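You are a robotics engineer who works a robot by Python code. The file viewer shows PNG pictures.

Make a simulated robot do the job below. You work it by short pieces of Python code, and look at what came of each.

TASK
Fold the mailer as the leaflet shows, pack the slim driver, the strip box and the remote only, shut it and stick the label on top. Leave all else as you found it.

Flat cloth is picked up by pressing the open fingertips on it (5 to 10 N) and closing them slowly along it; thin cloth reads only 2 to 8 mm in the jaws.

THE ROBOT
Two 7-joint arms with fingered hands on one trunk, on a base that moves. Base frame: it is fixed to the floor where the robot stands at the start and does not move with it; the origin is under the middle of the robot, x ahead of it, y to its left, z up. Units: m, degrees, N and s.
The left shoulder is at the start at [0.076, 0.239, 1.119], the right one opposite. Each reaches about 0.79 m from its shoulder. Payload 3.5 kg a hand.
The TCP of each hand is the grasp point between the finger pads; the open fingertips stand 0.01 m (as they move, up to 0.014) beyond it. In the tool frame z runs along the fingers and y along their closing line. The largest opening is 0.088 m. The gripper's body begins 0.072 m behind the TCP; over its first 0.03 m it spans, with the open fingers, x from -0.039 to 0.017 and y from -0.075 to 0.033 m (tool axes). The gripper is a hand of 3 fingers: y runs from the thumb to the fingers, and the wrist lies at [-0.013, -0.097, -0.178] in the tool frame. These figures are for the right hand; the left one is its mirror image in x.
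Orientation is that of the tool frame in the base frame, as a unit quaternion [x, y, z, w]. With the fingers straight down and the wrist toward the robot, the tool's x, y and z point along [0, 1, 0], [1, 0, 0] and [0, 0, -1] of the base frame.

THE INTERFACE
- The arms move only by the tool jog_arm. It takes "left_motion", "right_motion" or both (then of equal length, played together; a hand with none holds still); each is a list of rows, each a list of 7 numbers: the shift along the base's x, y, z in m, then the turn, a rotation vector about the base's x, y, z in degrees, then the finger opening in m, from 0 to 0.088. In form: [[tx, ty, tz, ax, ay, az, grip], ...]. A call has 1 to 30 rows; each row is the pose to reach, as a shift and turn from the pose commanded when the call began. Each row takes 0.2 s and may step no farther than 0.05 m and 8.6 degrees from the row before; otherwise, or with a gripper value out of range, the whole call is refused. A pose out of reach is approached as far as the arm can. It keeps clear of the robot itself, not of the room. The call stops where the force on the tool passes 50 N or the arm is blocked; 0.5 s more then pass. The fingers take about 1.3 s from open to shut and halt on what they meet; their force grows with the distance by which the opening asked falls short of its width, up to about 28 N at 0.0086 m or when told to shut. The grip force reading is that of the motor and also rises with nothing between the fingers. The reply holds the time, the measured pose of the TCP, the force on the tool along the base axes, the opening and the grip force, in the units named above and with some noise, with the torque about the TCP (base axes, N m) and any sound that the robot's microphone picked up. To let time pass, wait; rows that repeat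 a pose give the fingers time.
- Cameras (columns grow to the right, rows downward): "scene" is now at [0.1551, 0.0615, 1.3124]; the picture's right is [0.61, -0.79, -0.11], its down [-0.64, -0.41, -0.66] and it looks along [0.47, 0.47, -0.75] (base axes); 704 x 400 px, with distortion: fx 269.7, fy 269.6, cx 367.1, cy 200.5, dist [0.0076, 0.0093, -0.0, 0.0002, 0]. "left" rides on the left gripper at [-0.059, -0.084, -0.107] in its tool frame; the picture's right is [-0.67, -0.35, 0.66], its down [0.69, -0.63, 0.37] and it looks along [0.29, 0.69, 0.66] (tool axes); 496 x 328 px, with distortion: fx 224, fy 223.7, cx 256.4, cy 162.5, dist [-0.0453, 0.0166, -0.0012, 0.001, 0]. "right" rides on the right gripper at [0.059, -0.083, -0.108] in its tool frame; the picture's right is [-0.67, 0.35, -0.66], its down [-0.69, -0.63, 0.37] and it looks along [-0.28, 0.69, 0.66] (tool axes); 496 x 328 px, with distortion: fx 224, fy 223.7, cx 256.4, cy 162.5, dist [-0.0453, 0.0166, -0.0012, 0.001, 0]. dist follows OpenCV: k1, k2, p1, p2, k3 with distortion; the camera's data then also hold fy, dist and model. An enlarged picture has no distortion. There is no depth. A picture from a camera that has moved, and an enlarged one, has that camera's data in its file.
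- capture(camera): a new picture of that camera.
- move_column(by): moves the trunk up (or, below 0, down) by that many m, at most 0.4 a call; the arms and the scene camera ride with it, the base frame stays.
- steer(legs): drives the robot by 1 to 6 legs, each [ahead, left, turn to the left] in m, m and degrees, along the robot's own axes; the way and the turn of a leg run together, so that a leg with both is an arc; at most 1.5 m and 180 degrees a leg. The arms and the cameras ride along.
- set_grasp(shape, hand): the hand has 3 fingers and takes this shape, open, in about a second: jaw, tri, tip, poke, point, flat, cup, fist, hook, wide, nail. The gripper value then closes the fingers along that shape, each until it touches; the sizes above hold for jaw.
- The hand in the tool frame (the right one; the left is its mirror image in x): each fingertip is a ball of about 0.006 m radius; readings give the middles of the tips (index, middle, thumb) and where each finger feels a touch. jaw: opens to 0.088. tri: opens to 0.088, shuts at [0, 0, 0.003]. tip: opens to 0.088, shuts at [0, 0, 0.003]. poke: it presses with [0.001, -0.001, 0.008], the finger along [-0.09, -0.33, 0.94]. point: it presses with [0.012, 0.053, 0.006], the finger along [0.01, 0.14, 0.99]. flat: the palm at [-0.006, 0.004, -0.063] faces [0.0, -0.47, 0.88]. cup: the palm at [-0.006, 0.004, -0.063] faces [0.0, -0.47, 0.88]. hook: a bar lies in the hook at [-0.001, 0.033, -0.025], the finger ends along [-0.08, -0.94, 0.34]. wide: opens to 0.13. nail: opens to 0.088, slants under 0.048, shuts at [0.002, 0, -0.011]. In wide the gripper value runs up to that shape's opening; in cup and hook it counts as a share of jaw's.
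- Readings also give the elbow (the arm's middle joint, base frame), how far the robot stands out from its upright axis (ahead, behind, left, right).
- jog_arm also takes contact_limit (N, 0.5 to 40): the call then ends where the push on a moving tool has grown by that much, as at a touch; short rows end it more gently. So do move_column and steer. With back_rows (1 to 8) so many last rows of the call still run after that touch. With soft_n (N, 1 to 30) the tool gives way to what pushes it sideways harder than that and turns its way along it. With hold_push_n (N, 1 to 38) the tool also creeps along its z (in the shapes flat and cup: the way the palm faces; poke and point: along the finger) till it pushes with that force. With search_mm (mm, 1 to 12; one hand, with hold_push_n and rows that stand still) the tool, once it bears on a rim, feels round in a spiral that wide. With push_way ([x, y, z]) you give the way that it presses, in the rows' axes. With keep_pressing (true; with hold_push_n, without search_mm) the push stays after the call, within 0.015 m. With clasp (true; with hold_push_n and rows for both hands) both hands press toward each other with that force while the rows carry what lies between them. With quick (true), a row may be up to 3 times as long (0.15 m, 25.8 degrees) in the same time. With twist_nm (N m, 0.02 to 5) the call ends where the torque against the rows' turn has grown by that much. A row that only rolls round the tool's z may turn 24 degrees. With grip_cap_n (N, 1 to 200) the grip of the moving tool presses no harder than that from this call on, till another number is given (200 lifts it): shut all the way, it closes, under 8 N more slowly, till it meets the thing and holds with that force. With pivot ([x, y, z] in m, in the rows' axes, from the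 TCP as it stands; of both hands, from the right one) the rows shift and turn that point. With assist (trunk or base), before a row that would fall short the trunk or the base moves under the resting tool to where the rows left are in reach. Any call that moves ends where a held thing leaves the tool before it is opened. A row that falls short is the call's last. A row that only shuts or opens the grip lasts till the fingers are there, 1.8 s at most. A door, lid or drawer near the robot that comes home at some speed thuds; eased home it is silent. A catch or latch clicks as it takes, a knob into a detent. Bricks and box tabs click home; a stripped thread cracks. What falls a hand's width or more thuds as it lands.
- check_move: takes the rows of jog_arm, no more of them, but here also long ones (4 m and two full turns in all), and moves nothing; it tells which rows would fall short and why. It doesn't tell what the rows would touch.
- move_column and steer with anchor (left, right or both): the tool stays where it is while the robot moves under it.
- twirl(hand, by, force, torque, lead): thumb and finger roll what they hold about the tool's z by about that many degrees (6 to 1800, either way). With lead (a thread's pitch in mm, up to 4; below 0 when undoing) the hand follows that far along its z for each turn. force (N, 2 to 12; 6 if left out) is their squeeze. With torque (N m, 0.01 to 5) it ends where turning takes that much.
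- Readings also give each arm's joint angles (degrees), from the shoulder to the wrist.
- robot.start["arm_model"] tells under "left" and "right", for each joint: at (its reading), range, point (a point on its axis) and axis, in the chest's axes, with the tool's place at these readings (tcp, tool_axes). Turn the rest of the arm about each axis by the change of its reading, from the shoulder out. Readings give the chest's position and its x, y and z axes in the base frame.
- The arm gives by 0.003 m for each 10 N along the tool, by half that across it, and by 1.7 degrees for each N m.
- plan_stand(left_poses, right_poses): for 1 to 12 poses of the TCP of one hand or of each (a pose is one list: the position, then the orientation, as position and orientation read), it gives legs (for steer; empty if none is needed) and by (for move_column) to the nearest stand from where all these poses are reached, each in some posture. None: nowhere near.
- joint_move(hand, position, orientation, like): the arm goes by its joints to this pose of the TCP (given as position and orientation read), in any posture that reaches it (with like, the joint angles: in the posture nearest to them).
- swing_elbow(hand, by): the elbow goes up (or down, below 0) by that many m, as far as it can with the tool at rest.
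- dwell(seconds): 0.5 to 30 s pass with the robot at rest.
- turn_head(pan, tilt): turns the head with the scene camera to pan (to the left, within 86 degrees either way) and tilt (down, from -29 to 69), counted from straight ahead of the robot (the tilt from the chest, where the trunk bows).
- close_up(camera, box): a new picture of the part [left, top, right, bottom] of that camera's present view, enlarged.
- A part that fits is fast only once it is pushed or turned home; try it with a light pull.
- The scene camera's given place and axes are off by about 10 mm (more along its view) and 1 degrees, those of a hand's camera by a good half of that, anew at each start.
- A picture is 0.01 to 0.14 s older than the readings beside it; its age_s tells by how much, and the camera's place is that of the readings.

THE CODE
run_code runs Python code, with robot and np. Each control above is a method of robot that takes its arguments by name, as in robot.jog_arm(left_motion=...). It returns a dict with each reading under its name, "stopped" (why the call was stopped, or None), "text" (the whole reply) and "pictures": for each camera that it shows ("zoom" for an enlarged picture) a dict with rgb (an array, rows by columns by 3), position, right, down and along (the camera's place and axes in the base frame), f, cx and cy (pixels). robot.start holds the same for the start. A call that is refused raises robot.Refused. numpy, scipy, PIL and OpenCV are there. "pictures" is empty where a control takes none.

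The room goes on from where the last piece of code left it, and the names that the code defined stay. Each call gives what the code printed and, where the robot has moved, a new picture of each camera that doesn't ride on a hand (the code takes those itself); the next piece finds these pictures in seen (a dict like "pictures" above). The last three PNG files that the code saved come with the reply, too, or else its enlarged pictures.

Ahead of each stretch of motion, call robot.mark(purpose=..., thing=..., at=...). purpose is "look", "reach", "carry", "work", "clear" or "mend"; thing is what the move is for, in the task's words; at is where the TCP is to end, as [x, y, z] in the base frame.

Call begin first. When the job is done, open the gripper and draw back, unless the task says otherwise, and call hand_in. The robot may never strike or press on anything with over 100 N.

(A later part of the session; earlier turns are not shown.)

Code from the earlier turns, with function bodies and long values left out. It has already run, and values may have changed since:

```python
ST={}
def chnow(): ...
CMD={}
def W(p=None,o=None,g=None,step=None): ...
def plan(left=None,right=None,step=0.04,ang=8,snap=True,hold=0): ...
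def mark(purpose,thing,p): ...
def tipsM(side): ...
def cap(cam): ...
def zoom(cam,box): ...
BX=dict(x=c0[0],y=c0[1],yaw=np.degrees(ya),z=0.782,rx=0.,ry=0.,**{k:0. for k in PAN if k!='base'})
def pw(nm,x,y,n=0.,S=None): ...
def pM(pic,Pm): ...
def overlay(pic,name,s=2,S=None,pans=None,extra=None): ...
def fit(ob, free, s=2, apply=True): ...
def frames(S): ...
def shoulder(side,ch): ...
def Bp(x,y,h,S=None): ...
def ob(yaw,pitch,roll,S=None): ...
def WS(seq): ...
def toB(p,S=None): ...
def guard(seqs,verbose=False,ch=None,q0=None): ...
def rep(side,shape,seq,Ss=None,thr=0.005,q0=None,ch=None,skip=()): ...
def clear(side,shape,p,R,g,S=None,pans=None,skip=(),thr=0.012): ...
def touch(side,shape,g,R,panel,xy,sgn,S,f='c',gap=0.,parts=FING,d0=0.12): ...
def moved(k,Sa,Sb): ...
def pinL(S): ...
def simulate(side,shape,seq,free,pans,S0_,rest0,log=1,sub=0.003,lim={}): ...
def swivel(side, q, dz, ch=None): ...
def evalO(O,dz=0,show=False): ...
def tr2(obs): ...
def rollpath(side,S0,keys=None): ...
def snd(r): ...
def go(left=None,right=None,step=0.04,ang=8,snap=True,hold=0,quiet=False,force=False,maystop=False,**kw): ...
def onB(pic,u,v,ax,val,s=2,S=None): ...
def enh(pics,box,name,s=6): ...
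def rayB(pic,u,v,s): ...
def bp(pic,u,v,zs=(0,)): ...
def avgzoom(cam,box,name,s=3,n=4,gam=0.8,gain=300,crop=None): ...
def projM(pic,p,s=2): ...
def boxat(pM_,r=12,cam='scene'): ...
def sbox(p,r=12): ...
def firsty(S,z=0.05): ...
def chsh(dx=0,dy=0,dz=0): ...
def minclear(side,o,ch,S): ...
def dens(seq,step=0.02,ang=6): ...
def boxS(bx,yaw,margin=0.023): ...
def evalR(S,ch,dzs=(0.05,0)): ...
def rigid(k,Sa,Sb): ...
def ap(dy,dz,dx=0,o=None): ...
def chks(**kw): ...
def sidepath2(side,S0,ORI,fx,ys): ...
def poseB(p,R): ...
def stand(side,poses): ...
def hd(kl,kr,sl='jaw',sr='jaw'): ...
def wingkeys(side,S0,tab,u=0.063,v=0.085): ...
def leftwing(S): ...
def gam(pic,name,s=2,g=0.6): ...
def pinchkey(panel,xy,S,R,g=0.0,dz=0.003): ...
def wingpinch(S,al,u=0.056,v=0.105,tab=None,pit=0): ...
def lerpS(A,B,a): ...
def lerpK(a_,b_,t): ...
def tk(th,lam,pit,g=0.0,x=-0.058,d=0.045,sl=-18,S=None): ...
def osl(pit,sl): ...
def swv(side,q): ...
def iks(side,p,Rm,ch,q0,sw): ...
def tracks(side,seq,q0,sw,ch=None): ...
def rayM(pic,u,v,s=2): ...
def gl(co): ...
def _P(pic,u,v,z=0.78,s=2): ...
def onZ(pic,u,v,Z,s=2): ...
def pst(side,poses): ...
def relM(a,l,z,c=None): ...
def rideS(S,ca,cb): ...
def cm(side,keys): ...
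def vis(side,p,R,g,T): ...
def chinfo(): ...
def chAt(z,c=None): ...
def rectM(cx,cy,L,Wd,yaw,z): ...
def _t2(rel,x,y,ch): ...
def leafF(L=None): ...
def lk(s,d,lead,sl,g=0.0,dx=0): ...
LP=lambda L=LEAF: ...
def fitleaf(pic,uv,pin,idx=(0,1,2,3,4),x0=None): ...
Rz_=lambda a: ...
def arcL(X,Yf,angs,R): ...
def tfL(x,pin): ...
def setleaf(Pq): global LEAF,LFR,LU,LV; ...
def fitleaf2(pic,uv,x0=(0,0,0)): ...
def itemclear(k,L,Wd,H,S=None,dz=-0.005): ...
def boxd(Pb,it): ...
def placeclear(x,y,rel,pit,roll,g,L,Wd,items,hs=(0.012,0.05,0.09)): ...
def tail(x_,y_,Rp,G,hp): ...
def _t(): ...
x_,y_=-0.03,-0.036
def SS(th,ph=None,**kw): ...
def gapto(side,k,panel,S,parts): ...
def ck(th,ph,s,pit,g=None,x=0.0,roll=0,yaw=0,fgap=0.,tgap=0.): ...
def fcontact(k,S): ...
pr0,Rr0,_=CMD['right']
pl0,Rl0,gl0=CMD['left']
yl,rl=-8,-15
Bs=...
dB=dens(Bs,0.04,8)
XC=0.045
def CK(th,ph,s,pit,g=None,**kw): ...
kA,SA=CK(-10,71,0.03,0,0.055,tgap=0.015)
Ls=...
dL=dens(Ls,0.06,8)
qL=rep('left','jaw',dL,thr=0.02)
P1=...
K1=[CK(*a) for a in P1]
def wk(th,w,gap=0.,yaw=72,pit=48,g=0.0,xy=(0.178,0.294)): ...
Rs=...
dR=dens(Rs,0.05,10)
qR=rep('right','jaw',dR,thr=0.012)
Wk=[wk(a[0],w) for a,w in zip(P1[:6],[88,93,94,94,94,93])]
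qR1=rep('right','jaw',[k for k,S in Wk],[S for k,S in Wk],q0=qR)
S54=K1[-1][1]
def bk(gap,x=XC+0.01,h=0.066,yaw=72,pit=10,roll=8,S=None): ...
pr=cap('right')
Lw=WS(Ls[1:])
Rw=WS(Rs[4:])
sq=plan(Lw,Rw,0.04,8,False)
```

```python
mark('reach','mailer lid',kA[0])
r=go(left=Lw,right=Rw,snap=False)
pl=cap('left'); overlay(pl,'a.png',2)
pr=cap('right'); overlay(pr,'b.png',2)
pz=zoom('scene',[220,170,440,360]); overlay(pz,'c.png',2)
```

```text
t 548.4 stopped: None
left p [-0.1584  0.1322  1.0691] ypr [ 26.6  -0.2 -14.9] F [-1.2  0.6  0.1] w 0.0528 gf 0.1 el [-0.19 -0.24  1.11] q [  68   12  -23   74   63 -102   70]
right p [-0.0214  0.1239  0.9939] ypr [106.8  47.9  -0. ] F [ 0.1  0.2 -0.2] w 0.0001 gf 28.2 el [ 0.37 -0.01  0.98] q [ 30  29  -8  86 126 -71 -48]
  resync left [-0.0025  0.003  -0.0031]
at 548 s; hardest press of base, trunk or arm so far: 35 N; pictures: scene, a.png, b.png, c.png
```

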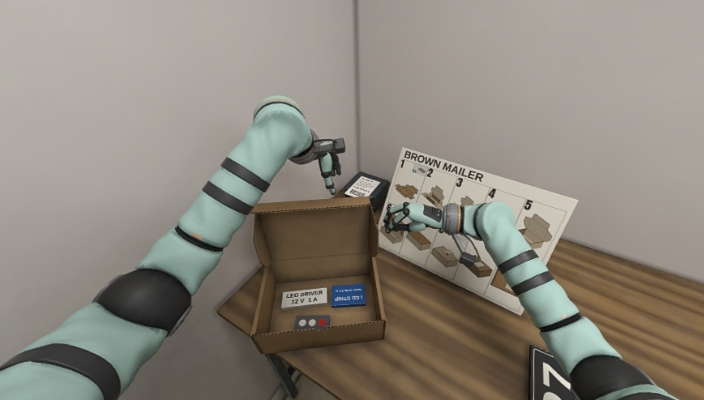

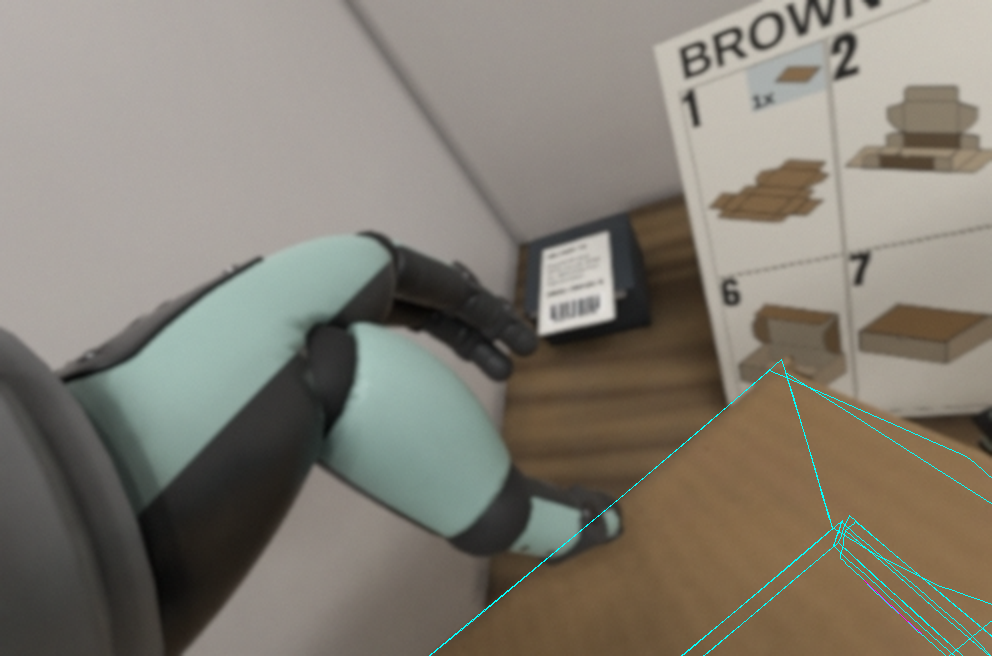

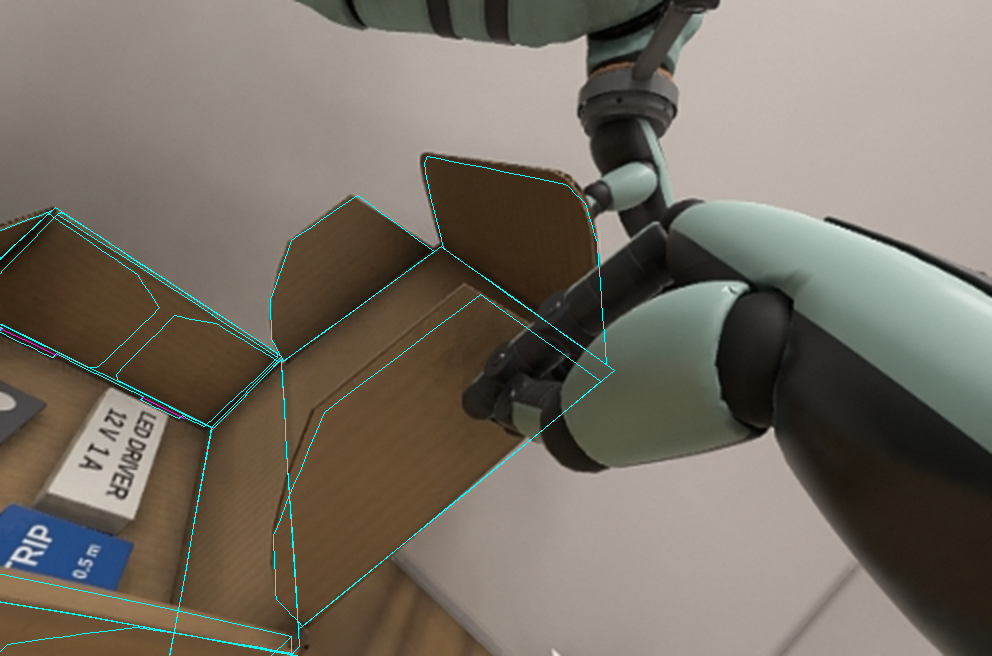

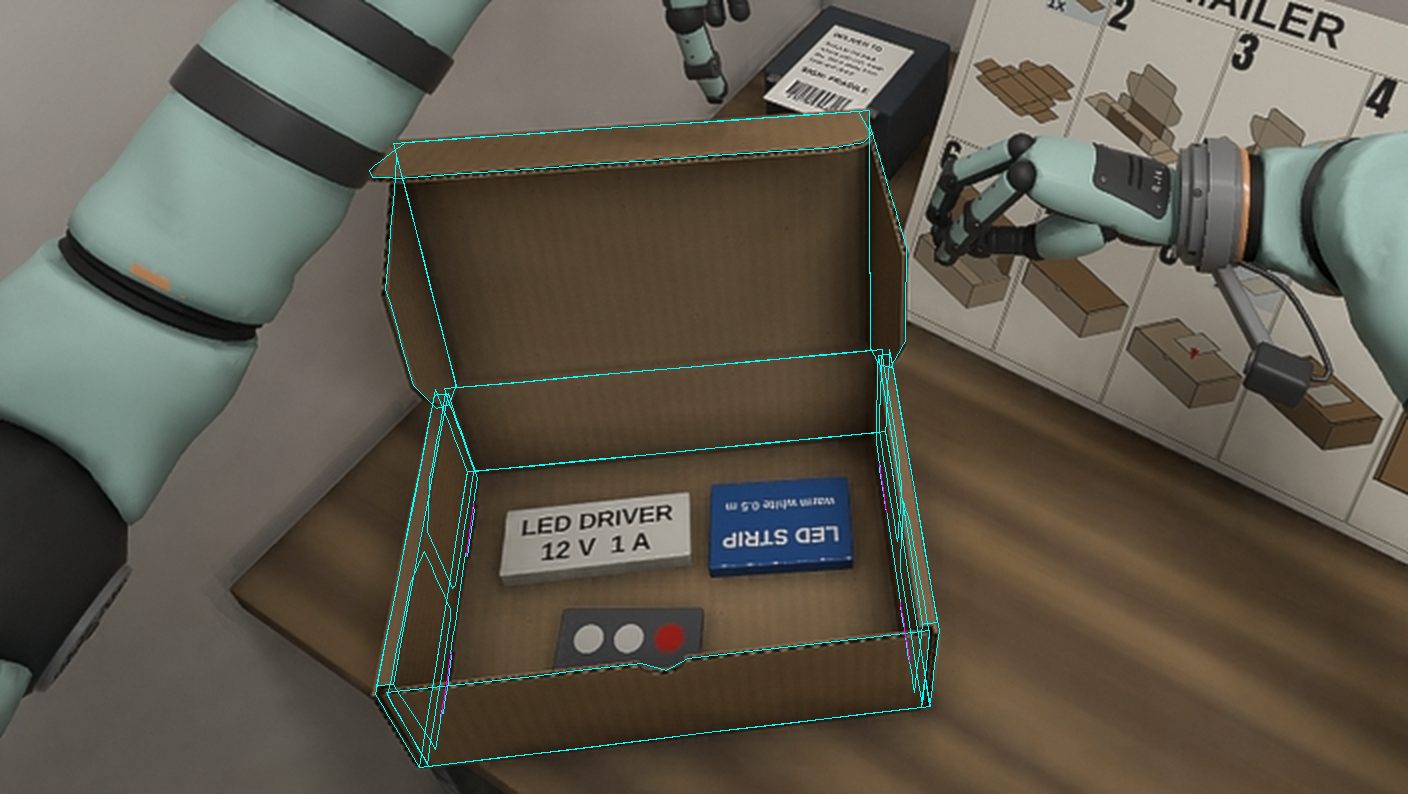

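```python
labL=zoom('left',[235,85,355,185]); gam(labL,'c.png',2,0.8)
labS=zoom('scene',[330,165,400,215])
mark('work','mailer lid',K1[-1][0][0])
k0,_=CK(-10,71,0.03,0,0.055); w0,_=wk(-10,84,0.001)
r=go(left=WS([k0]+[k for k,S in K1[:4]]),right=WS([w0]+[k for k,S in Wk[:4]]),contact_limit=9,maystop=True)
S12=dict(K1[3][1]); S12['wR']=94
pr=cap('right'); overlay(pr,'b.png',2,S12)
pz=zoom('scene',[220,170,440,360]); overlay(pz,'a.png',2,S12)
```

```text
t 552.8 stopped: None
left p [-0.1033  0.0522  1.0395] ypr [ 26.7  -4.  -15.1] F [-0.5  0.1  2. ] w 0.0412 gf 0.0 el [-0.19 -0.27  1.05] q [  56   12  -26   98   70 -120   88]
right p [-0.0107  0.0722  0.9728] ypr [106.8  47.9  -0. ] F [0.7 0.1 0.3] w 0.0001 gf 27.8 el [ 0.39 -0.03  0.96] q [ 22  27 -10  97 121 -66 -48]
  > left_touch: [-, -, [0.0042, -0.0299, 0.0092]]
  resync right [0.0012 0.0031 0.0007]
at 553 s; hardest press of base, trunk or arm so far: 35 N; pictures: scene, c.png, b.png, a.png
```

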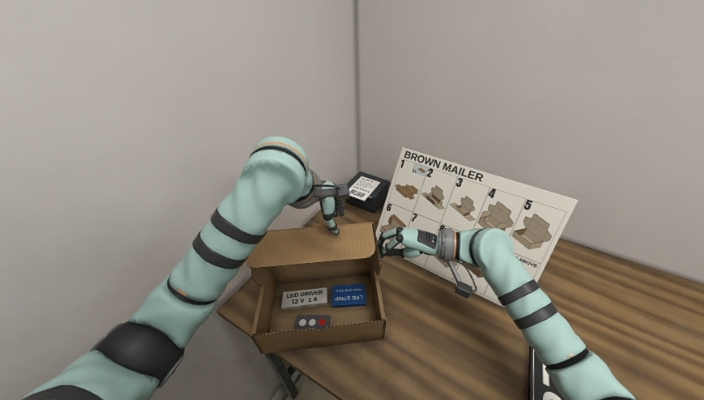

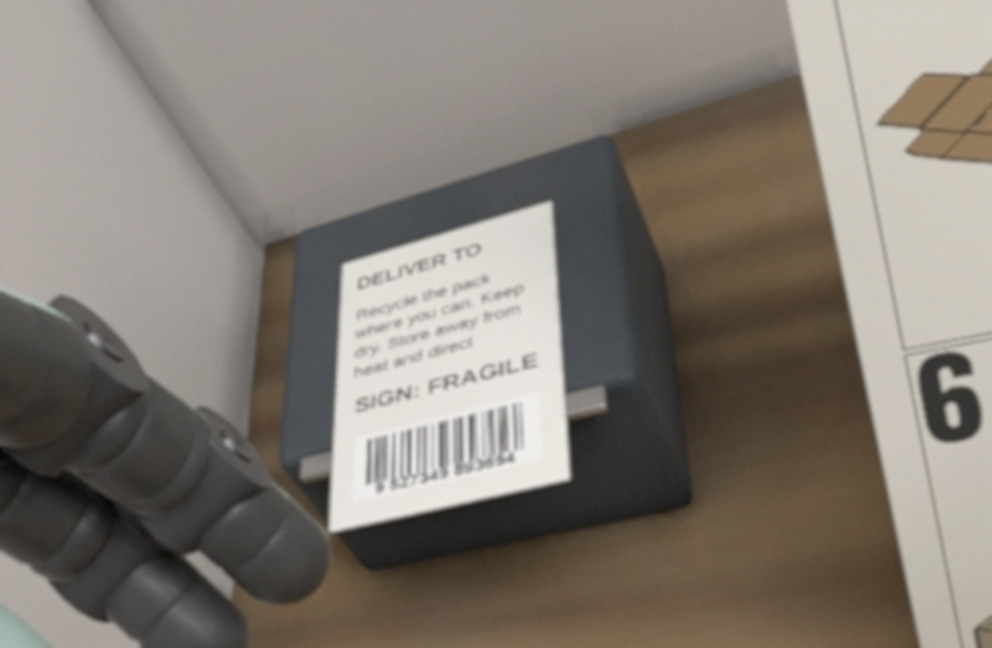

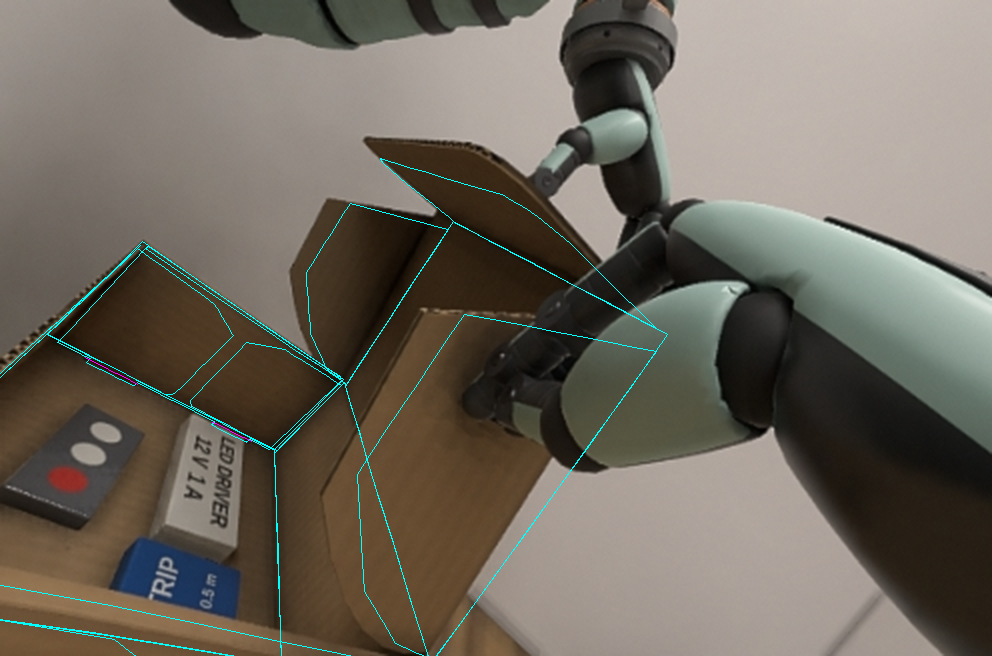

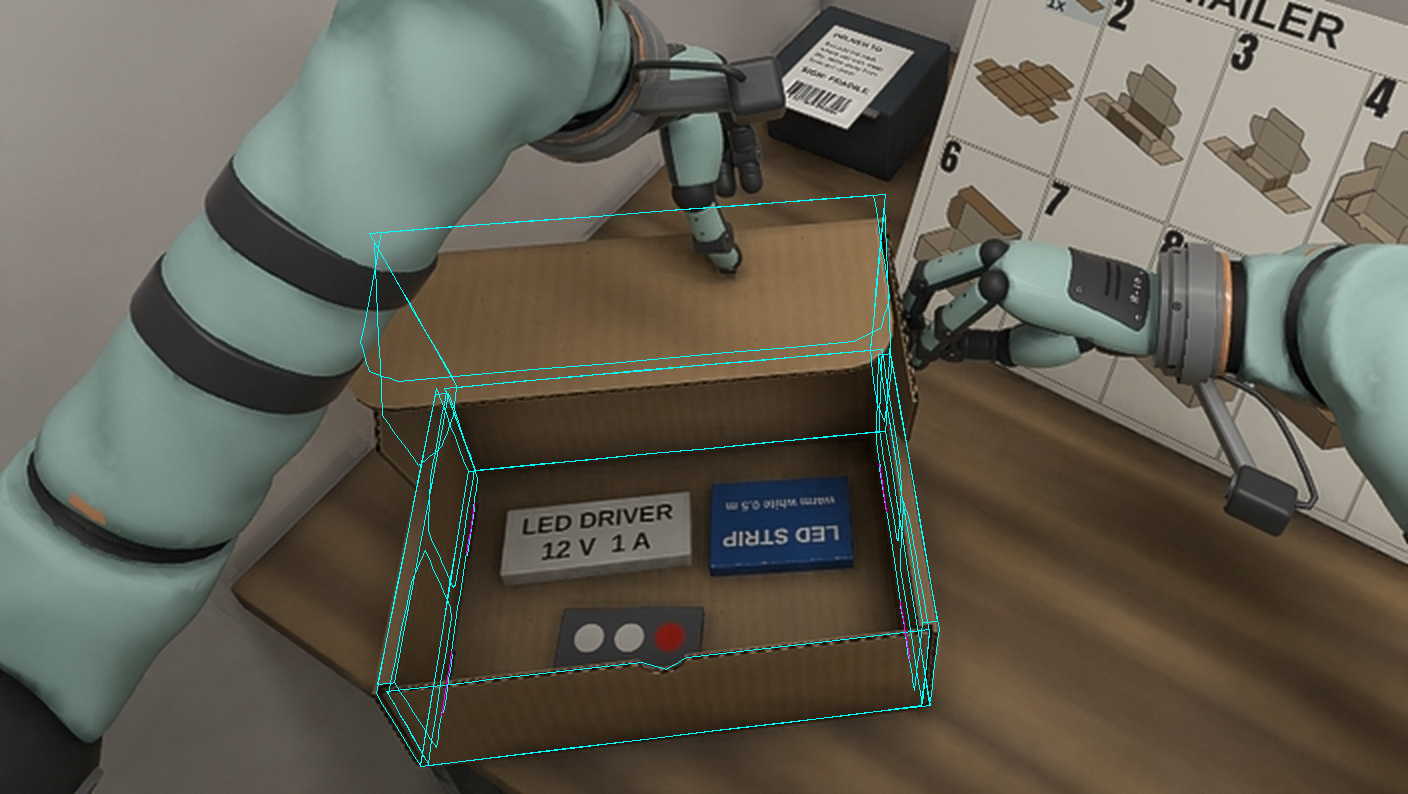

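```python
BX.update(lid=17,tuck=74,wR=92)
fit([(pr,'wL',(-0.2,0.309),(328,199)),(pr,'wL',(-0.2,0.248),(290,270)),(pr,'tuck',(-0.105,0.421),(366,139)),(pr,'wR',(0.2,0.309),(420,309)),(pr,'wR',(0.2,0.248),(321,494)),
     (pz,'tuck',(0.117,0.343),(880,218)),(pz,'tuck',(0.098,0.423),(862,363)),(pz,'tuck',(-0.098,0.423),(392,408)),(pz,'wR',(0.2,0.309),(916,385))],['lid','tuck','wL','wR'])
overlay(pr,'b.png',2)
avgzoom('scene',[235,235,295,300],'a.png',s=1,gam=0.6)
avgzoom('scene',[350,225,410,290],'c.png',s=1,gam=0.6)
tt=tipsM('left')[2]; Rt,t_=frames(BX)['tuck']; print('thumb on tuck',((tt-t_)@Rt-[0,0.343,0]).round(4))
```

```text
{'lid': 17.1163, 'tuck': 77.0954, 'wL': 81.8585, 'wR': 90.0485} res mm [ 0.1  0.8  2.2  0.6  0.9  0.5  1.2  4.2  2.5  1.7 -1.1  1.9 -1.7  1.1
 -1.  -0.2 -5.5  6.7]
thumb on tuck [ 0.0444  0.023  -0.0111]
at 553 s; hardest press of base, trunk or arm so far: 35 N; pictures: b.png, a.png, c.png
```

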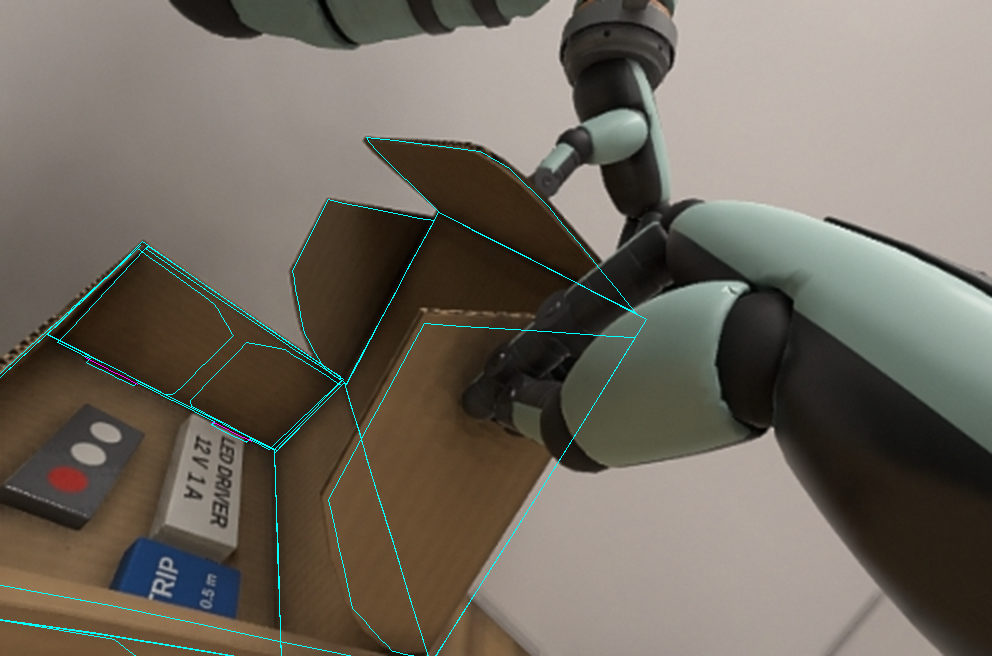

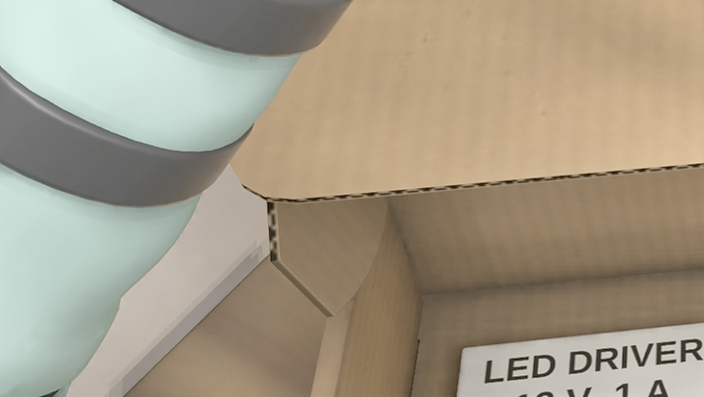

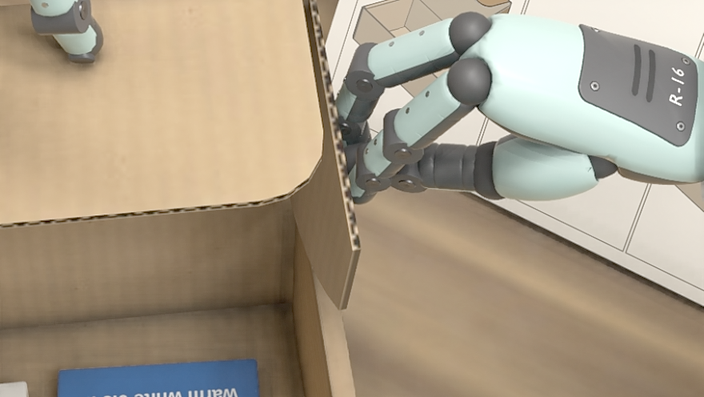

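```python
zl=zoom('scene',[235,235,295,300]); zr=zoom('scene',[350,225,410,290])
for w in (82,95):
    S=dict(BX); S['wL']=w; S['wR']=w
    print(w,'L',[pM(zl,pw('wL',-a,b,0,S))[0].round() for a,b in ((0.2,0.309),(0.2,0.248),(0.172,0.205),(0.1455,0.183))])
    print(w,'R',[pM(zr,pw('wR',a,b,0,S))[0].round() for a,b in ((0.2,0.309),(0.2,0.248),(0.172,0.205),(0.1455,0.183))])
overlay(zl,'a.png',2); overlay(zr,'b.png',2)
```

```text
82 L [array([223., 258.]), array([284., 311.]), array([339., 266.]), array([370., 215.])]
82 R [array([372., 240.]), array([356., 298.]), array([326., 262.]), array([305., 218.])]
95 L [array([282., 254.]), array([337., 308.]), array([369., 264.]), array([384., 214.])]
95 R [array([319., 246.]), array([307., 304.]), array([298., 266.]), array([292., 219.])]
at 553 s; hardest press of base, trunk or arm so far: 35 N; pictures: a.png, b.png
```

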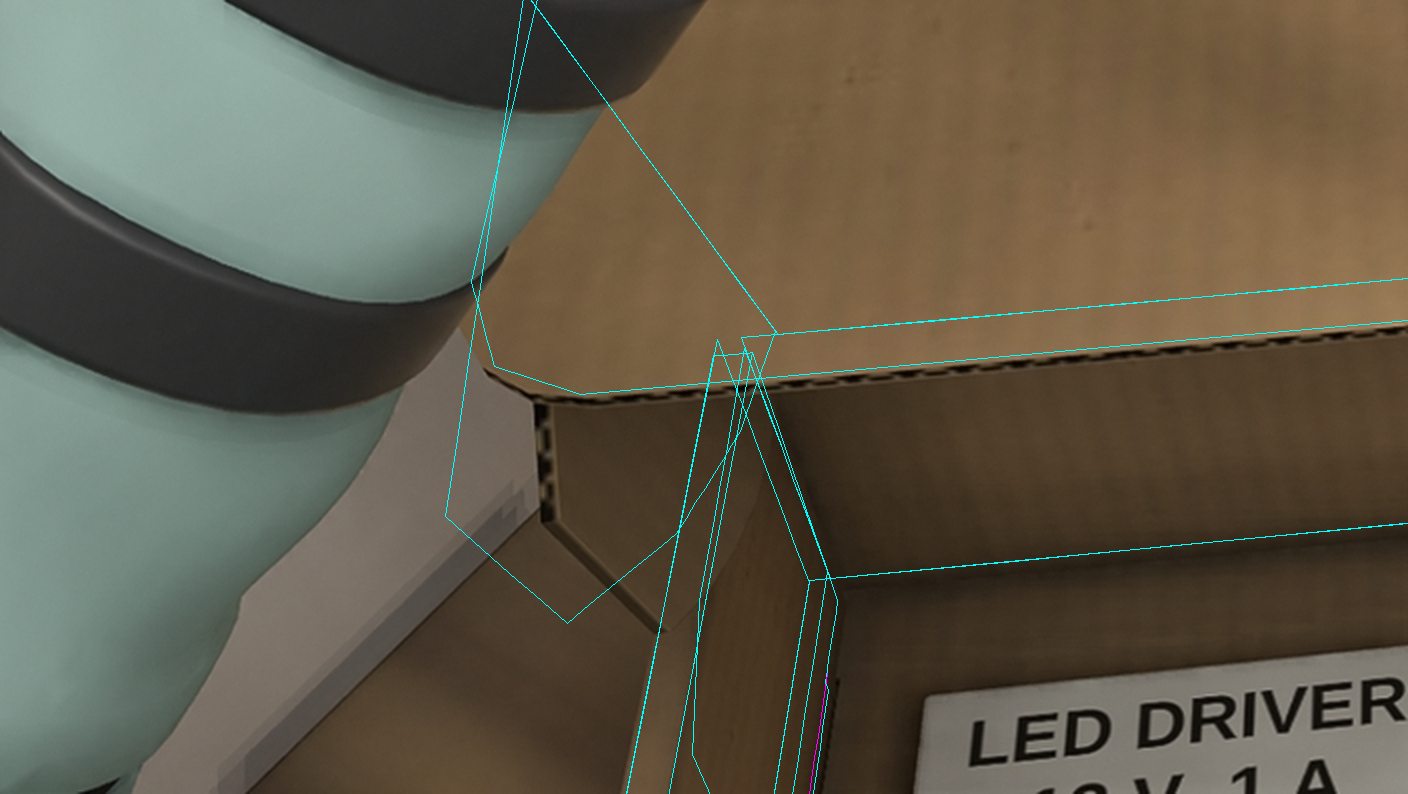

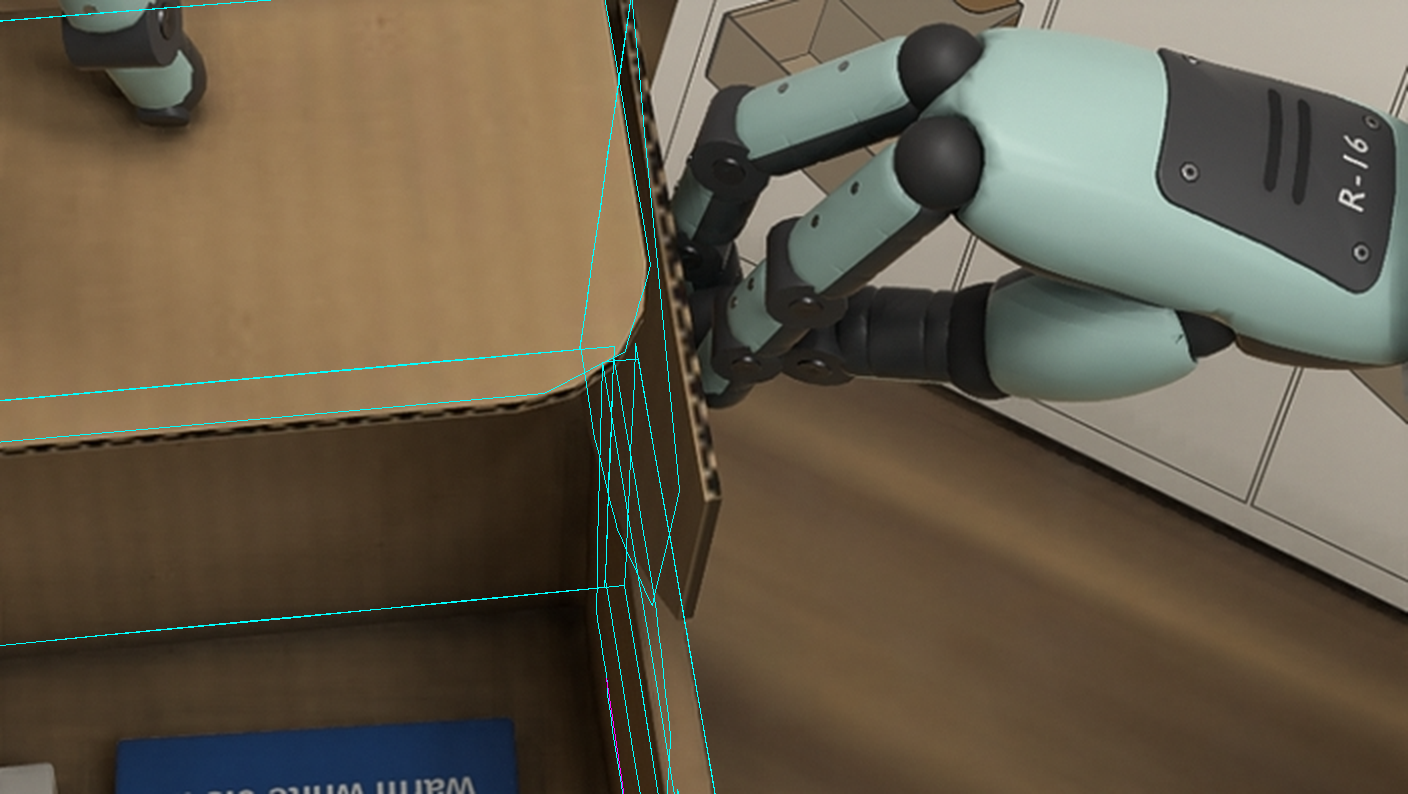

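```python
BX.update(lid=17,tuck=75,wL=93.5,wR=86)
P2=[(18,76,0.023,-4,0.04),(25,75,0.028,-5,None),(32,74,0.033,-4,None),(40,73,0.037,-2,None)]
K2=[CK(*a) for a in P2]
for (k,S),a in zip(K2,P2): print(a,toB(k[0]).round(4),round(k[2],3),fcontact(k,S))
print('now',toB(CMD['left'][0]).round(4),toB(CMD['right'][0]).round(4))
W2=[wk(17,99,xy=(0.173,0.294)),wk(25,99,xy=(0.173,0.294)),wk(32,99,xy=(0.172,0.296)),wk(40,98,xy=(0.170,0.298))]
for k,S in W2: print(toB(k[0]).round(4),clear('right','jaw',*k,S,thr=0.012))
```

```text
(18, 76, 0.023, -4, 0.04) [0.0484 0.0385 0.2542] 0.04 (np.float64(0.005), np.float64(0.0193))
(25, 75, 0.028, -5, None) [0.0475 0.0075 0.2434] 0.027 (np.float64(0.003), np.float64(0.0006))
(32, 74, 0.033, -4, None) [ 0.048  -0.0117  0.2292] 0.035 (np.float64(0.009), np.float64(0.0004))
(40, 73, 0.037, -2, None) [ 0.0485 -0.0291  0.2103] 0.045 (np.float64(0.018), np.float64(0.0014))
now [0.0484 0.0463 0.2553] [0.136  0.0064 0.1906]
[0.1291 0.0001 0.1839] {('mid', 'wR'): 2.4, ('itip', 'wR'): 0.5, ('mtip', 'wR'): 2.8, ('ttip', 'wR'): 9.5, ('index', 'wR'): 0.0}
[ 0.1295 -0.0131  0.1712] {('mid', 'wR'): 2.6, ('itip', 'wR'): 0.6, ('mtip', 'wR'): 3.2, ('ttip', 'wR'): 10.1, ('index', 'wR'): 0.0}
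[ 0.13   -0.0232  0.1609] {('index', 'tuck'): 11.3, ('mid', 'wR'): 2.7, ('itip', 'wR'): 0.6, ('mtip', 'wR'): 3.3, ('ttip', 'wR'): 10.5, ('index', 'wR'): 0.0}
[ 0.1314 -0.0326  0.1481] {('mid', 'lid'): 11.5, ('index', 'tuck'): 11.2, ('mid', 'wR'): 3.1, ('itip', 'wR'): 0.6, ('mtip', 'wR'): 3.7, ('ttip', 'wR'): 10.8, ('index', 'wR'): 0.0}
at 553 s; hardest press of base, trunk or arm so far: 35 N; pictures: none, as the robot has not moved
```

```python
P2=[(18,77,0.023,-5,0.04),(25,77,0.027,-7,0.038),(32,76,0.032,-8,None),(40,75,0.037,-8,None)]
K2=[CK(*a) for a in P2]
for (k,S),a in zip(K2,P2): print(a,toB(k[0]).round(4),round(k[2],3),fcontact(k,S))
r=go(left=WS([k for k,S in K2]),right=WS([k for k,S in W2]),contact_limit=7,maystop=True)
BX.update(lid=40,tuck=75,wL=93.5,wR=92)
pr=cap('right'); overlay(pr,'b.png',2)
pz=zoom('scene',[220,170,440,360]); overlay(pz,'a.png',2)
```

```text
(18, 77, 0.023, -5, 0.04) [0.0485 0.0384 0.2534] 0.04 (np.float64(0.006), np.float64(0.0187))
(25, 77, 0.027, -7, 0.038) [0.0486 0.0138 0.2413] 0.038 (np.float64(0.011), np.float64(0.0095))
(32, 76, 0.032, -8, None) [ 0.0487 -0.0092  0.2265] 0.038 (np.float64(0.015), np.float64(0.0011))
(40, 75, 0.037, -8, None) [ 0.0499 -0.0254  0.2056] 0.052 (np.float64(0.028), np.float64(0.0012))
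t 557.0 stopped: None
left p [-0.0617 -0.0061  0.9921] ypr [ 26.2  -8.3 -14.8] F [-0.4  1.4  2.8] w 0.0451 gf 2.6 el [-0.18 -0.31  1.  ] q [  46   13  -31  110   73 -126   96]
right p [0.0081 0.0365 0.9296] ypr [106.7  47.9   0. ] F [ 1.1  0.7 -0.5] w 0.0001 gf 28.3 el [ 0.41 -0.08  0.94] q [ 13  25 -10 100 119 -66 -53]
  > left_touch: [[-0.0049, 0.0265, 0.0067], [0.0116, 0.0296, 0.0088], [0.002, -0.0263, 0.008]]
  > right_touch: [-, [-0.0089, 0.0188, -0.0011], -]
at 557 s; hardest press of base, trunk or arm so far: 35 N; pictures: scene, b.png, a.png
```

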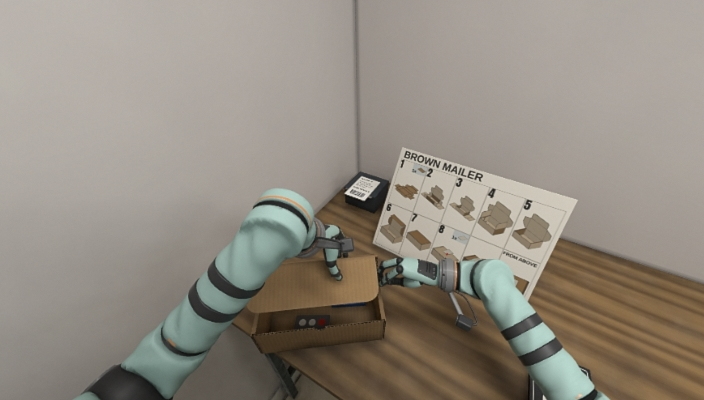

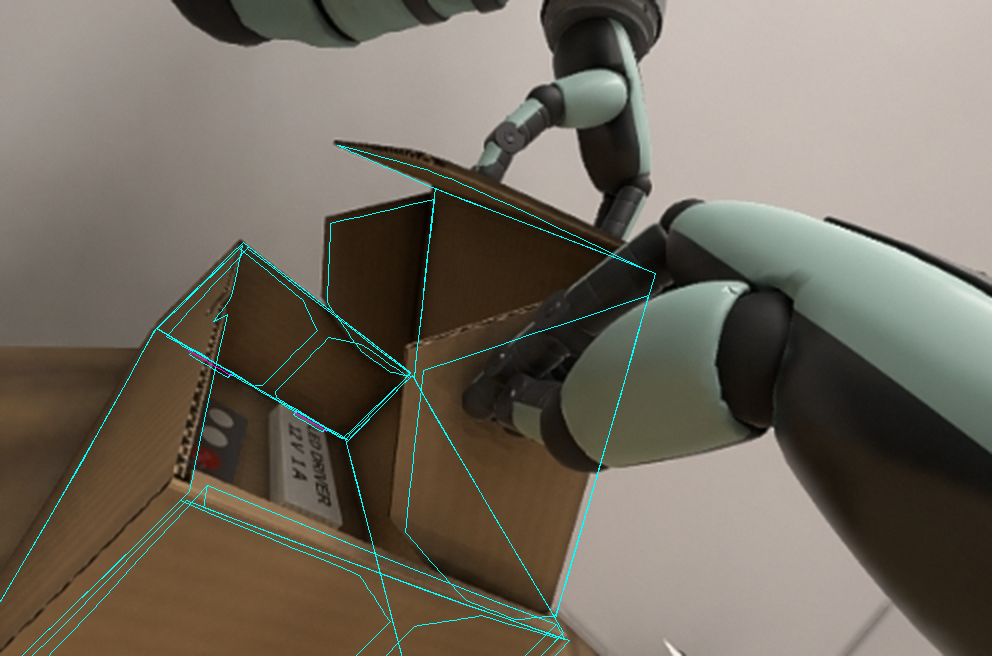

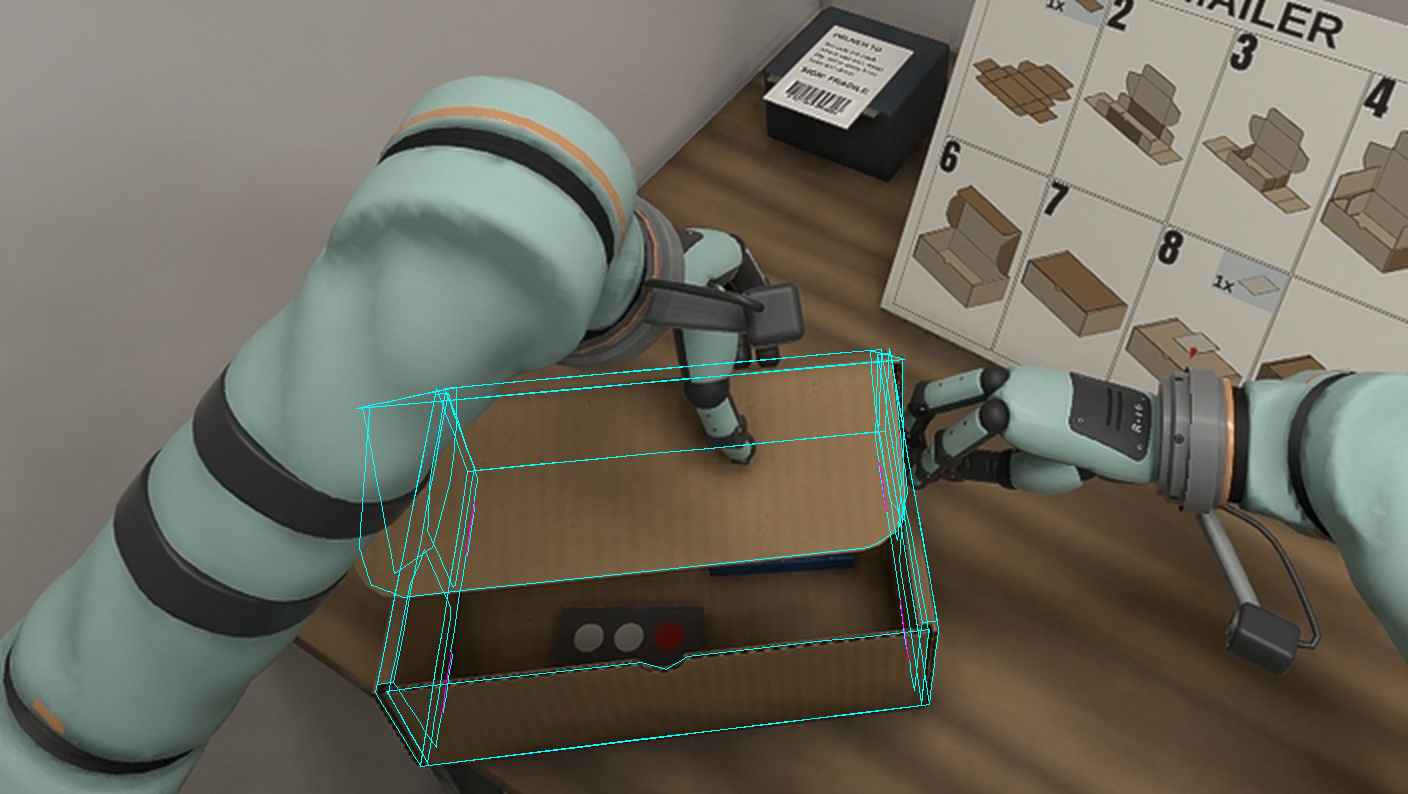

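```python
print(ST['left_fingertips'])
P3=[(47,76,0.040,-3,None),(54,78,0.042,3,None)]
K3=[CK(*a) for a in P3]
for (k,S),a in zip(K3,P3): print(a,toB(k[0]).round(4),round(k[2],3),fcontact(k,S))
S54=K3[-1][1]
def bk(gap,x=XC+0.01,h=0.066,yaw=78,pit=14,roll=15,S=None):
    return touch('right','jaw',0.0,ob(yaw,pit,roll),'bw',(x,0.0878+h),-1,S or S54,f='c',gap=gap,d0=0.05)
Bs=[CMD['right'],(Bp(0.152,-0.015,0.15),ob(72,42,2),0),(Bp(0.155,0.06,0.145),ob(75,28,9),0),(Bp(0.11,0.118,0.115),ob(78,17,15),0),bk(0.012,h=0.072),bk(0.002)]
sq=plan(WS([k for k,S in K3]),WS(Bs[1:]),0.03,8,False)
n=len(sq['right']); Ss=[lerpS(SS(40,75),S54,(i+1)/n) for i in range(n)]
qq=rep('right','jaw',sq['right'],Ss,thr=0.012); print(min(hd(a,b)[0] for a,b in zip(sq['left'],sq['right']))); guard(sq,True)
print(cm('right',Bs[1:]))
```

```text
[[-0.005, 0.0292, 0.0027], [0.0087, 0.0312, 0.0027], [-0.0009, -0.0267, 0.002]]
(47, 76, 0.04, -3, None) [ 0.0498 -0.0373  0.1873] 0.06 (np.float64(0.036), np.float64(0.0017))
(54, 78, 0.042, 3, None) [ 0.0492 -0.0463  0.1681] 0.066 (np.float64(0.043), np.float64(0.0021))
0 [0.014 0.065 0.932] g0.000 [ 19  30 -12  97 118 -67 -46]  el [ 0.41 -0.04  0.96]  
1 [-0.002  0.09   0.93 ] g0.000 [ 27  32 -15  89 119 -71 -41]  el [ 0.39 -0.01  0.98]  
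2 [-0.017  0.114  0.928] g0.000 [ 35  32 -19  79 120 -75 -38]  el [0.36 0.02 1.  ]  
3 [-0.037  0.131  0.922] g0.000 [ 43  30 -22  68 121 -80 -36]  el [0.33 0.04 1.03]  
4 [-0.063  0.139  0.911] g0.000 [ 51  26 -25  55 122 -83 -38]  el [0.28 0.04 1.05]  
5 [-0.088  0.147  0.9  ] g0.000 [ 62  20 -27  33 123 -88 -43]  el [0.23 0.04 1.08]  
6 [-0.108  0.138  0.885] g0.000 [ 71  12 -26  11 123 -88 -53]  el [0.17 0.03 1.12]  
7 [-0.125  0.123  0.867] g0.000 [ 68  11 -29  17 120 -84 -51] ERR0.009 el [0.18 0.02 1.1 ]  
8 [-0.13   0.105  0.851] g0.000 [ 67   9 -30  16 119 -81 -53] ERR0.005 el [0.17 0.01 1.09] itip/bw:2.0 thumb/bw:3.7 ttip/bw:3.5 index/bw:6.9 itip/lid:7.8 thumb/lid:4.1 ttip/lid:6.0 index/lid:7.3 
0.07
guard left {'wall': np.float64(0.118), 'counter': np.float64(0.599), 'table': np.float64(0.215), 'leaf': np.float64(0.415), 'box': np.float64(0.081)} err 0.000 q end [  35.   16.  -39.  118.   49. -110.   91.] q2 13.0 16.0 q4 111.0 118.0 |q6| 110.0 123.0 el [-0.17 -0.36  0.97]
guard right {'wall': np.float64(0.28), 'counter': np.float64(0.241), 'table': np.float64(0.115), 'leaf': np.float64(0.041), 'box': np.float64(0.063)} err 0.009 q end [ 67.   9. -30.  16. 119. -81. -53.] q2 9.0 32.0 q4 11.0 97.0 |q6| 67.0 88.0 el [0.17 0.01 1.09]
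right hand would fall short: row 4 (row 4: the arm is stretched; short by 0.044 m and 2.0 degrees; the last pose is in reach with the trunk moved by -0.1 m; with assist the robot looks for a place from which the rows are in reach)
at 557 s; hardest press of base, trunk or arm so far: 35 N; pictures: scene
```

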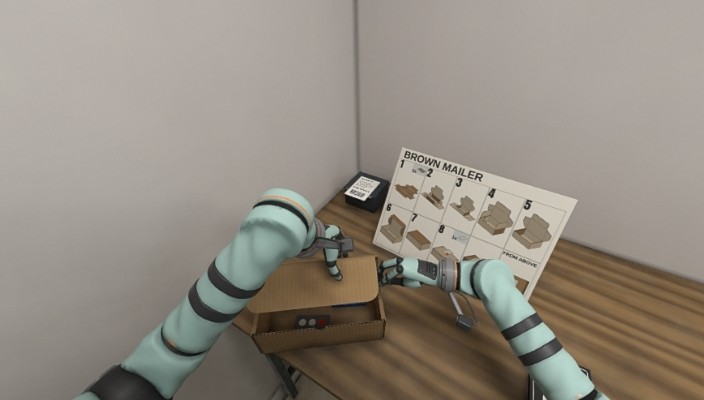

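```python
ch=chnow(); sh=shoulder('right',ch); res=[]
def j6(k): return k[0]+k[1]@np.array([-0.013,-0.113,-0.17])
Sall=[S54,SS(60,106)]
for x in (0.06,0.075):
  for yaw in (30,45,60,75):
    for pit in (0,10,20,30):
      for ro in (0,8,16):
        k=bk(0,x=x,h=0.072,yaw=yaw,pit=pit,roll=ro)
        c=clear('right','jaw',*k,S54,thr=0.03); cc=min([v for (a,b),v in c.items() if a in ('cam','wrist','palm')]+[30])
        first=min(((v,a,b) for (a,b),v in c.items()))
        res.append((round(np.linalg.norm(j6(k)-sh),3),x,yaw,pit,ro,cc,round(hd(K3[-1][0],k)[0],3),first))
res=[r_ for r_ in res if r_[5]>8 and r_[6]>0.025]; res.sort()
for r_ in res[:25]: print(r_)
```

```text
(np.float64(0.532), 0.075, 45, 0, 8, 20.9, np.float64(0.027), (0.0, 'thumb', 'bw'))
(np.float64(0.532), 0.075, 45, 10, 16, 11.0, np.float64(0.047), (0.0, 'thumb', 'bw'))
(np.float64(0.532), 0.075, 60, 20, 0, 9.8, np.float64(0.069), (0.0, 'thumb', 'bw'))
(np.float64(0.534), 0.06, 45, 10, 16, 9.8, np.float64(0.032), (0.0, 'thumb', 'bw'))
(np.float64(0.537), 0.075, 60, 0, 0, 11.9, np.float64(0.041), (0.0, 'thumb', 'bw'))
(np.float64(0.54), 0.06, 60, 0, 0, 11.8, np.float64(0.026), (0.0, 'thumb', 'bw'))
(np.float64(0.543), 0.075, 60, 20, 8, 16.4, np.float64(0.075), (0.0, 'thumb', 'bw'))
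(np.float64(0.545), 0.075, 45, 0, 16, 30, np.float64(0.043), (0.0, 'thumb', 'bw'))
(np.float64(0.545), 0.075, 60, 10, 8, 16.2, np.float64(0.064), (0.0, 'thumb', 'bw'))
(np.float64(0.546), 0.075, 60, 30, 0, 20.8, np.float64(0.086), (0.0, 'thumb', 'bw'))
(np.float64(0.547), 0.06, 45, 0, 16, 30, np.float64(0.029), (0.0, 'thumb', 'bw'))
(np.float64(0.547), 0.06, 60, 10, 8, 8.1, np.float64(0.049), (0.0, 'thumb', 'bw'))
(np.float64(0.553), 0.075, 60, 0, 8, 27.0, np.float64(0.052), (0.0, 'thumb', 'bw'))
(np.float64(0.554), 0.075, 60, 30, 8, 24.8, np.float64(0.087), (0.0, 'thumb', 'bw'))
(np.float64(0.555), 0.06, 60, 30, 8, 9.8, np.float64(0.073), (0.0, 'thumb', 'bw'))
(np.float64(0.556), 0.06, 60, 0, 8, 25.8, np.float64(0.038), (0.0, 'thumb', 'bw'))
(np.float64(0.556), 0.075, 60, 20, 16, 25.8, np.float64(0.082), (0.0, 'thumb', 'bw'))
(np.float64(0.557), 0.06, 60, 20, 16, 12.4, np.float64(0.067), (0.0, 'thumb', 'bw'))
(np.float64(0.557), 0.075, 75, 10, 0, 29.8, np.float64(0.083), (0.0, 'thumb', 'bw'))
(np.float64(0.558), 0.075, 75, 0, 0, 27.2, np.float64(0.067), (0.0, 'thumb', 'bw'))
(np.float64(0.559), 0.06, 75, 10, 0, 17.3, np.float64(0.069), (0.0, 'thumb', 'bw'))
(np.float64(0.561), 0.06, 75, 0, 0, 20.9, np.float64(0.052), (0.0, 'thumb', 'bw'))
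(np.float64(0.561), 0.075, 60, 10, 16, 30, np.float64(0.074), (0.0, 'thumb', 'bw'))
(np.float64(0.561), 0.075, 75, 20, 0, 30, np.float64(0.09), (0.0, 'thumb', 'bw'))
(np.float64(0.562), 0.06, 60, 10, 16, 22.1, np.float64(0.06), (0.0, 'thumb', 'bw'))
at 557 s; hardest press of base, trunk or arm so far: 35 N; pictures: none, as the robot has not moved
```

```python
def bk(gap,x=0.066,h=0.07,yaw=60,pit=14,roll=11,S=None):
    return touch('right','jaw',0.0,ob(yaw,pit,roll),'bw',(x,0.0878+h),-1,S or S54,f='c',gap=gap,d0=0.05)
Bs=[CMD['right'],(Bp(0.153,-0.015,0.152),ob(70,42,1),0),(Bp(0.16,0.06,0.15),ob(65,28,5),0),(Bp(0.115,0.118,0.125),ob(60,17,10),0),bk(0.012,h=0.08),bk(0.002)]
sq=plan(WS([k for k,S in K3]),WS(Bs[1:]),0.03,8,False)
n=len(sq['right']); Ss=[lerpS(SS(40,75),S54,(i+1)/n) for i in range(n)]
qq=rep('right','jaw',sq['right'],Ss,thr=0.012); print(min(hd(a,b)[0] for a,b in zip(sq['left'],sq['right']))); ok=guard(sq,True)
t=cm('right',Bs[1:]); print(t)
if ok and 'every row' in t:
    r=go(left=WS([k for k,S in K3]),right=WS(Bs[1:]),step=0.03,snap=False)
    BX.update(lid=54,tuck=78,wR=89)
    pl=cap('left'); overlay(pl,'b.png',2)
    pz=zoom('scene',[220,200,440,380]); overlay(pz,'a.png',2)
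    pr=cap('right'); overlay(pr,'c.png',2)
```

```text
0 [0.015 0.065 0.934] g0.000 [ 17  30 -11  99 116 -65 -46]  el [ 0.42 -0.05  0.96]  
1 [0.001 0.09  0.933] g0.000 [ 23  31 -14  95 111 -65 -39]  el [ 0.4  -0.02  0.97]  
2 [-0.013  0.115  0.933] g0.000 [ 29  33 -17  89 108 -65 -33]  el [0.39 0.   0.99]  
3 [-0.031  0.133  0.929] g0.000 [ 36  32 -20  83 106 -66 -28]  el [0.36 0.02 1.  ]  
4 [-0.057  0.141  0.919] g0.000 [ 41  30 -23  76 103 -67 -25]  el [0.33 0.03 1.02]  
5 [-0.083  0.149  0.91 ] g0.000 [ 47  26 -26  67 101 -67 -23]  el [0.3  0.04 1.03]  
6 [-0.103  0.143  0.895] g0.000 [ 50  23 -28  61  99 -66 -23]  el [0.27 0.03 1.04]  
7 [-0.119  0.13   0.876] g0.000 [ 51  19 -29  56  97 -65 -25]  el [0.26 0.02 1.03]  
8 [-0.125  0.116  0.855] g0.000 [ 51  17 -30  54  95 -63 -26]  el [0.25 0.02 1.03] itip/bw:10.4 thumb/bw:2.0 ttip/bw:3.8 thumb/lid:2.0 ttip/lid:4.0 
0.063
guard left {'wall': np.float64(0.118), 'counter': np.float64(0.599), 'table': np.float64(0.215), 'leaf': np.float64(0.415), 'box': np.float64(0.081)} err 0.000 q end [  35.   16.  -39.  118.   49. -110.   91.] q2 13.0 16.0 q4 111.0 118.0 |q6| 110.0 123.0 el [-0.17 -0.36  0.97]
guard right {'wall': np.float64(0.309), 'counter': np.float64(0.235), 'table': np.float64(0.112), 'leaf': np.float64(0.088), 'box': np.float64(0.054)} err 0.000 q end [ 51.  17. -30.  54.  95. -63. -26.] q2 17.0 33.0 q4 54.0 99.0 |q6| 63.0 67.0 el [0.25 0.02 1.03]
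every row is in reach
t 560.1 stopped: None
left p [-0.0513 -0.0227  0.953 ] ypr [ 26.2   3.1 -14.9] F [0.2 1.1 1.1] w 0.0625 gf 0.9 el [-0.17 -0.36  0.97] q [  36   16  -40  120   49 -111   92]
right p [-0.1249  0.1138  0.8562] ypr [94.6 14.3 10.9] F [0.  0.3 0.1] w 0.0001 gf 28.0 el [0.25 0.01 1.03] q [ 49  18 -30  58  94 -63 -24]
  > left_touch: [[-0.0054, 0.0324, 0.0076], [0.0111, 0.0385, 0.0089], [0.001, -0.0339, 0.0066]]
  resync left [ 0.0009 -0.0023  0.0027]
at 560 s; hardest press of base, trunk or arm so far: 35 N; pictures: scene, b.png, a.png, c.png
```

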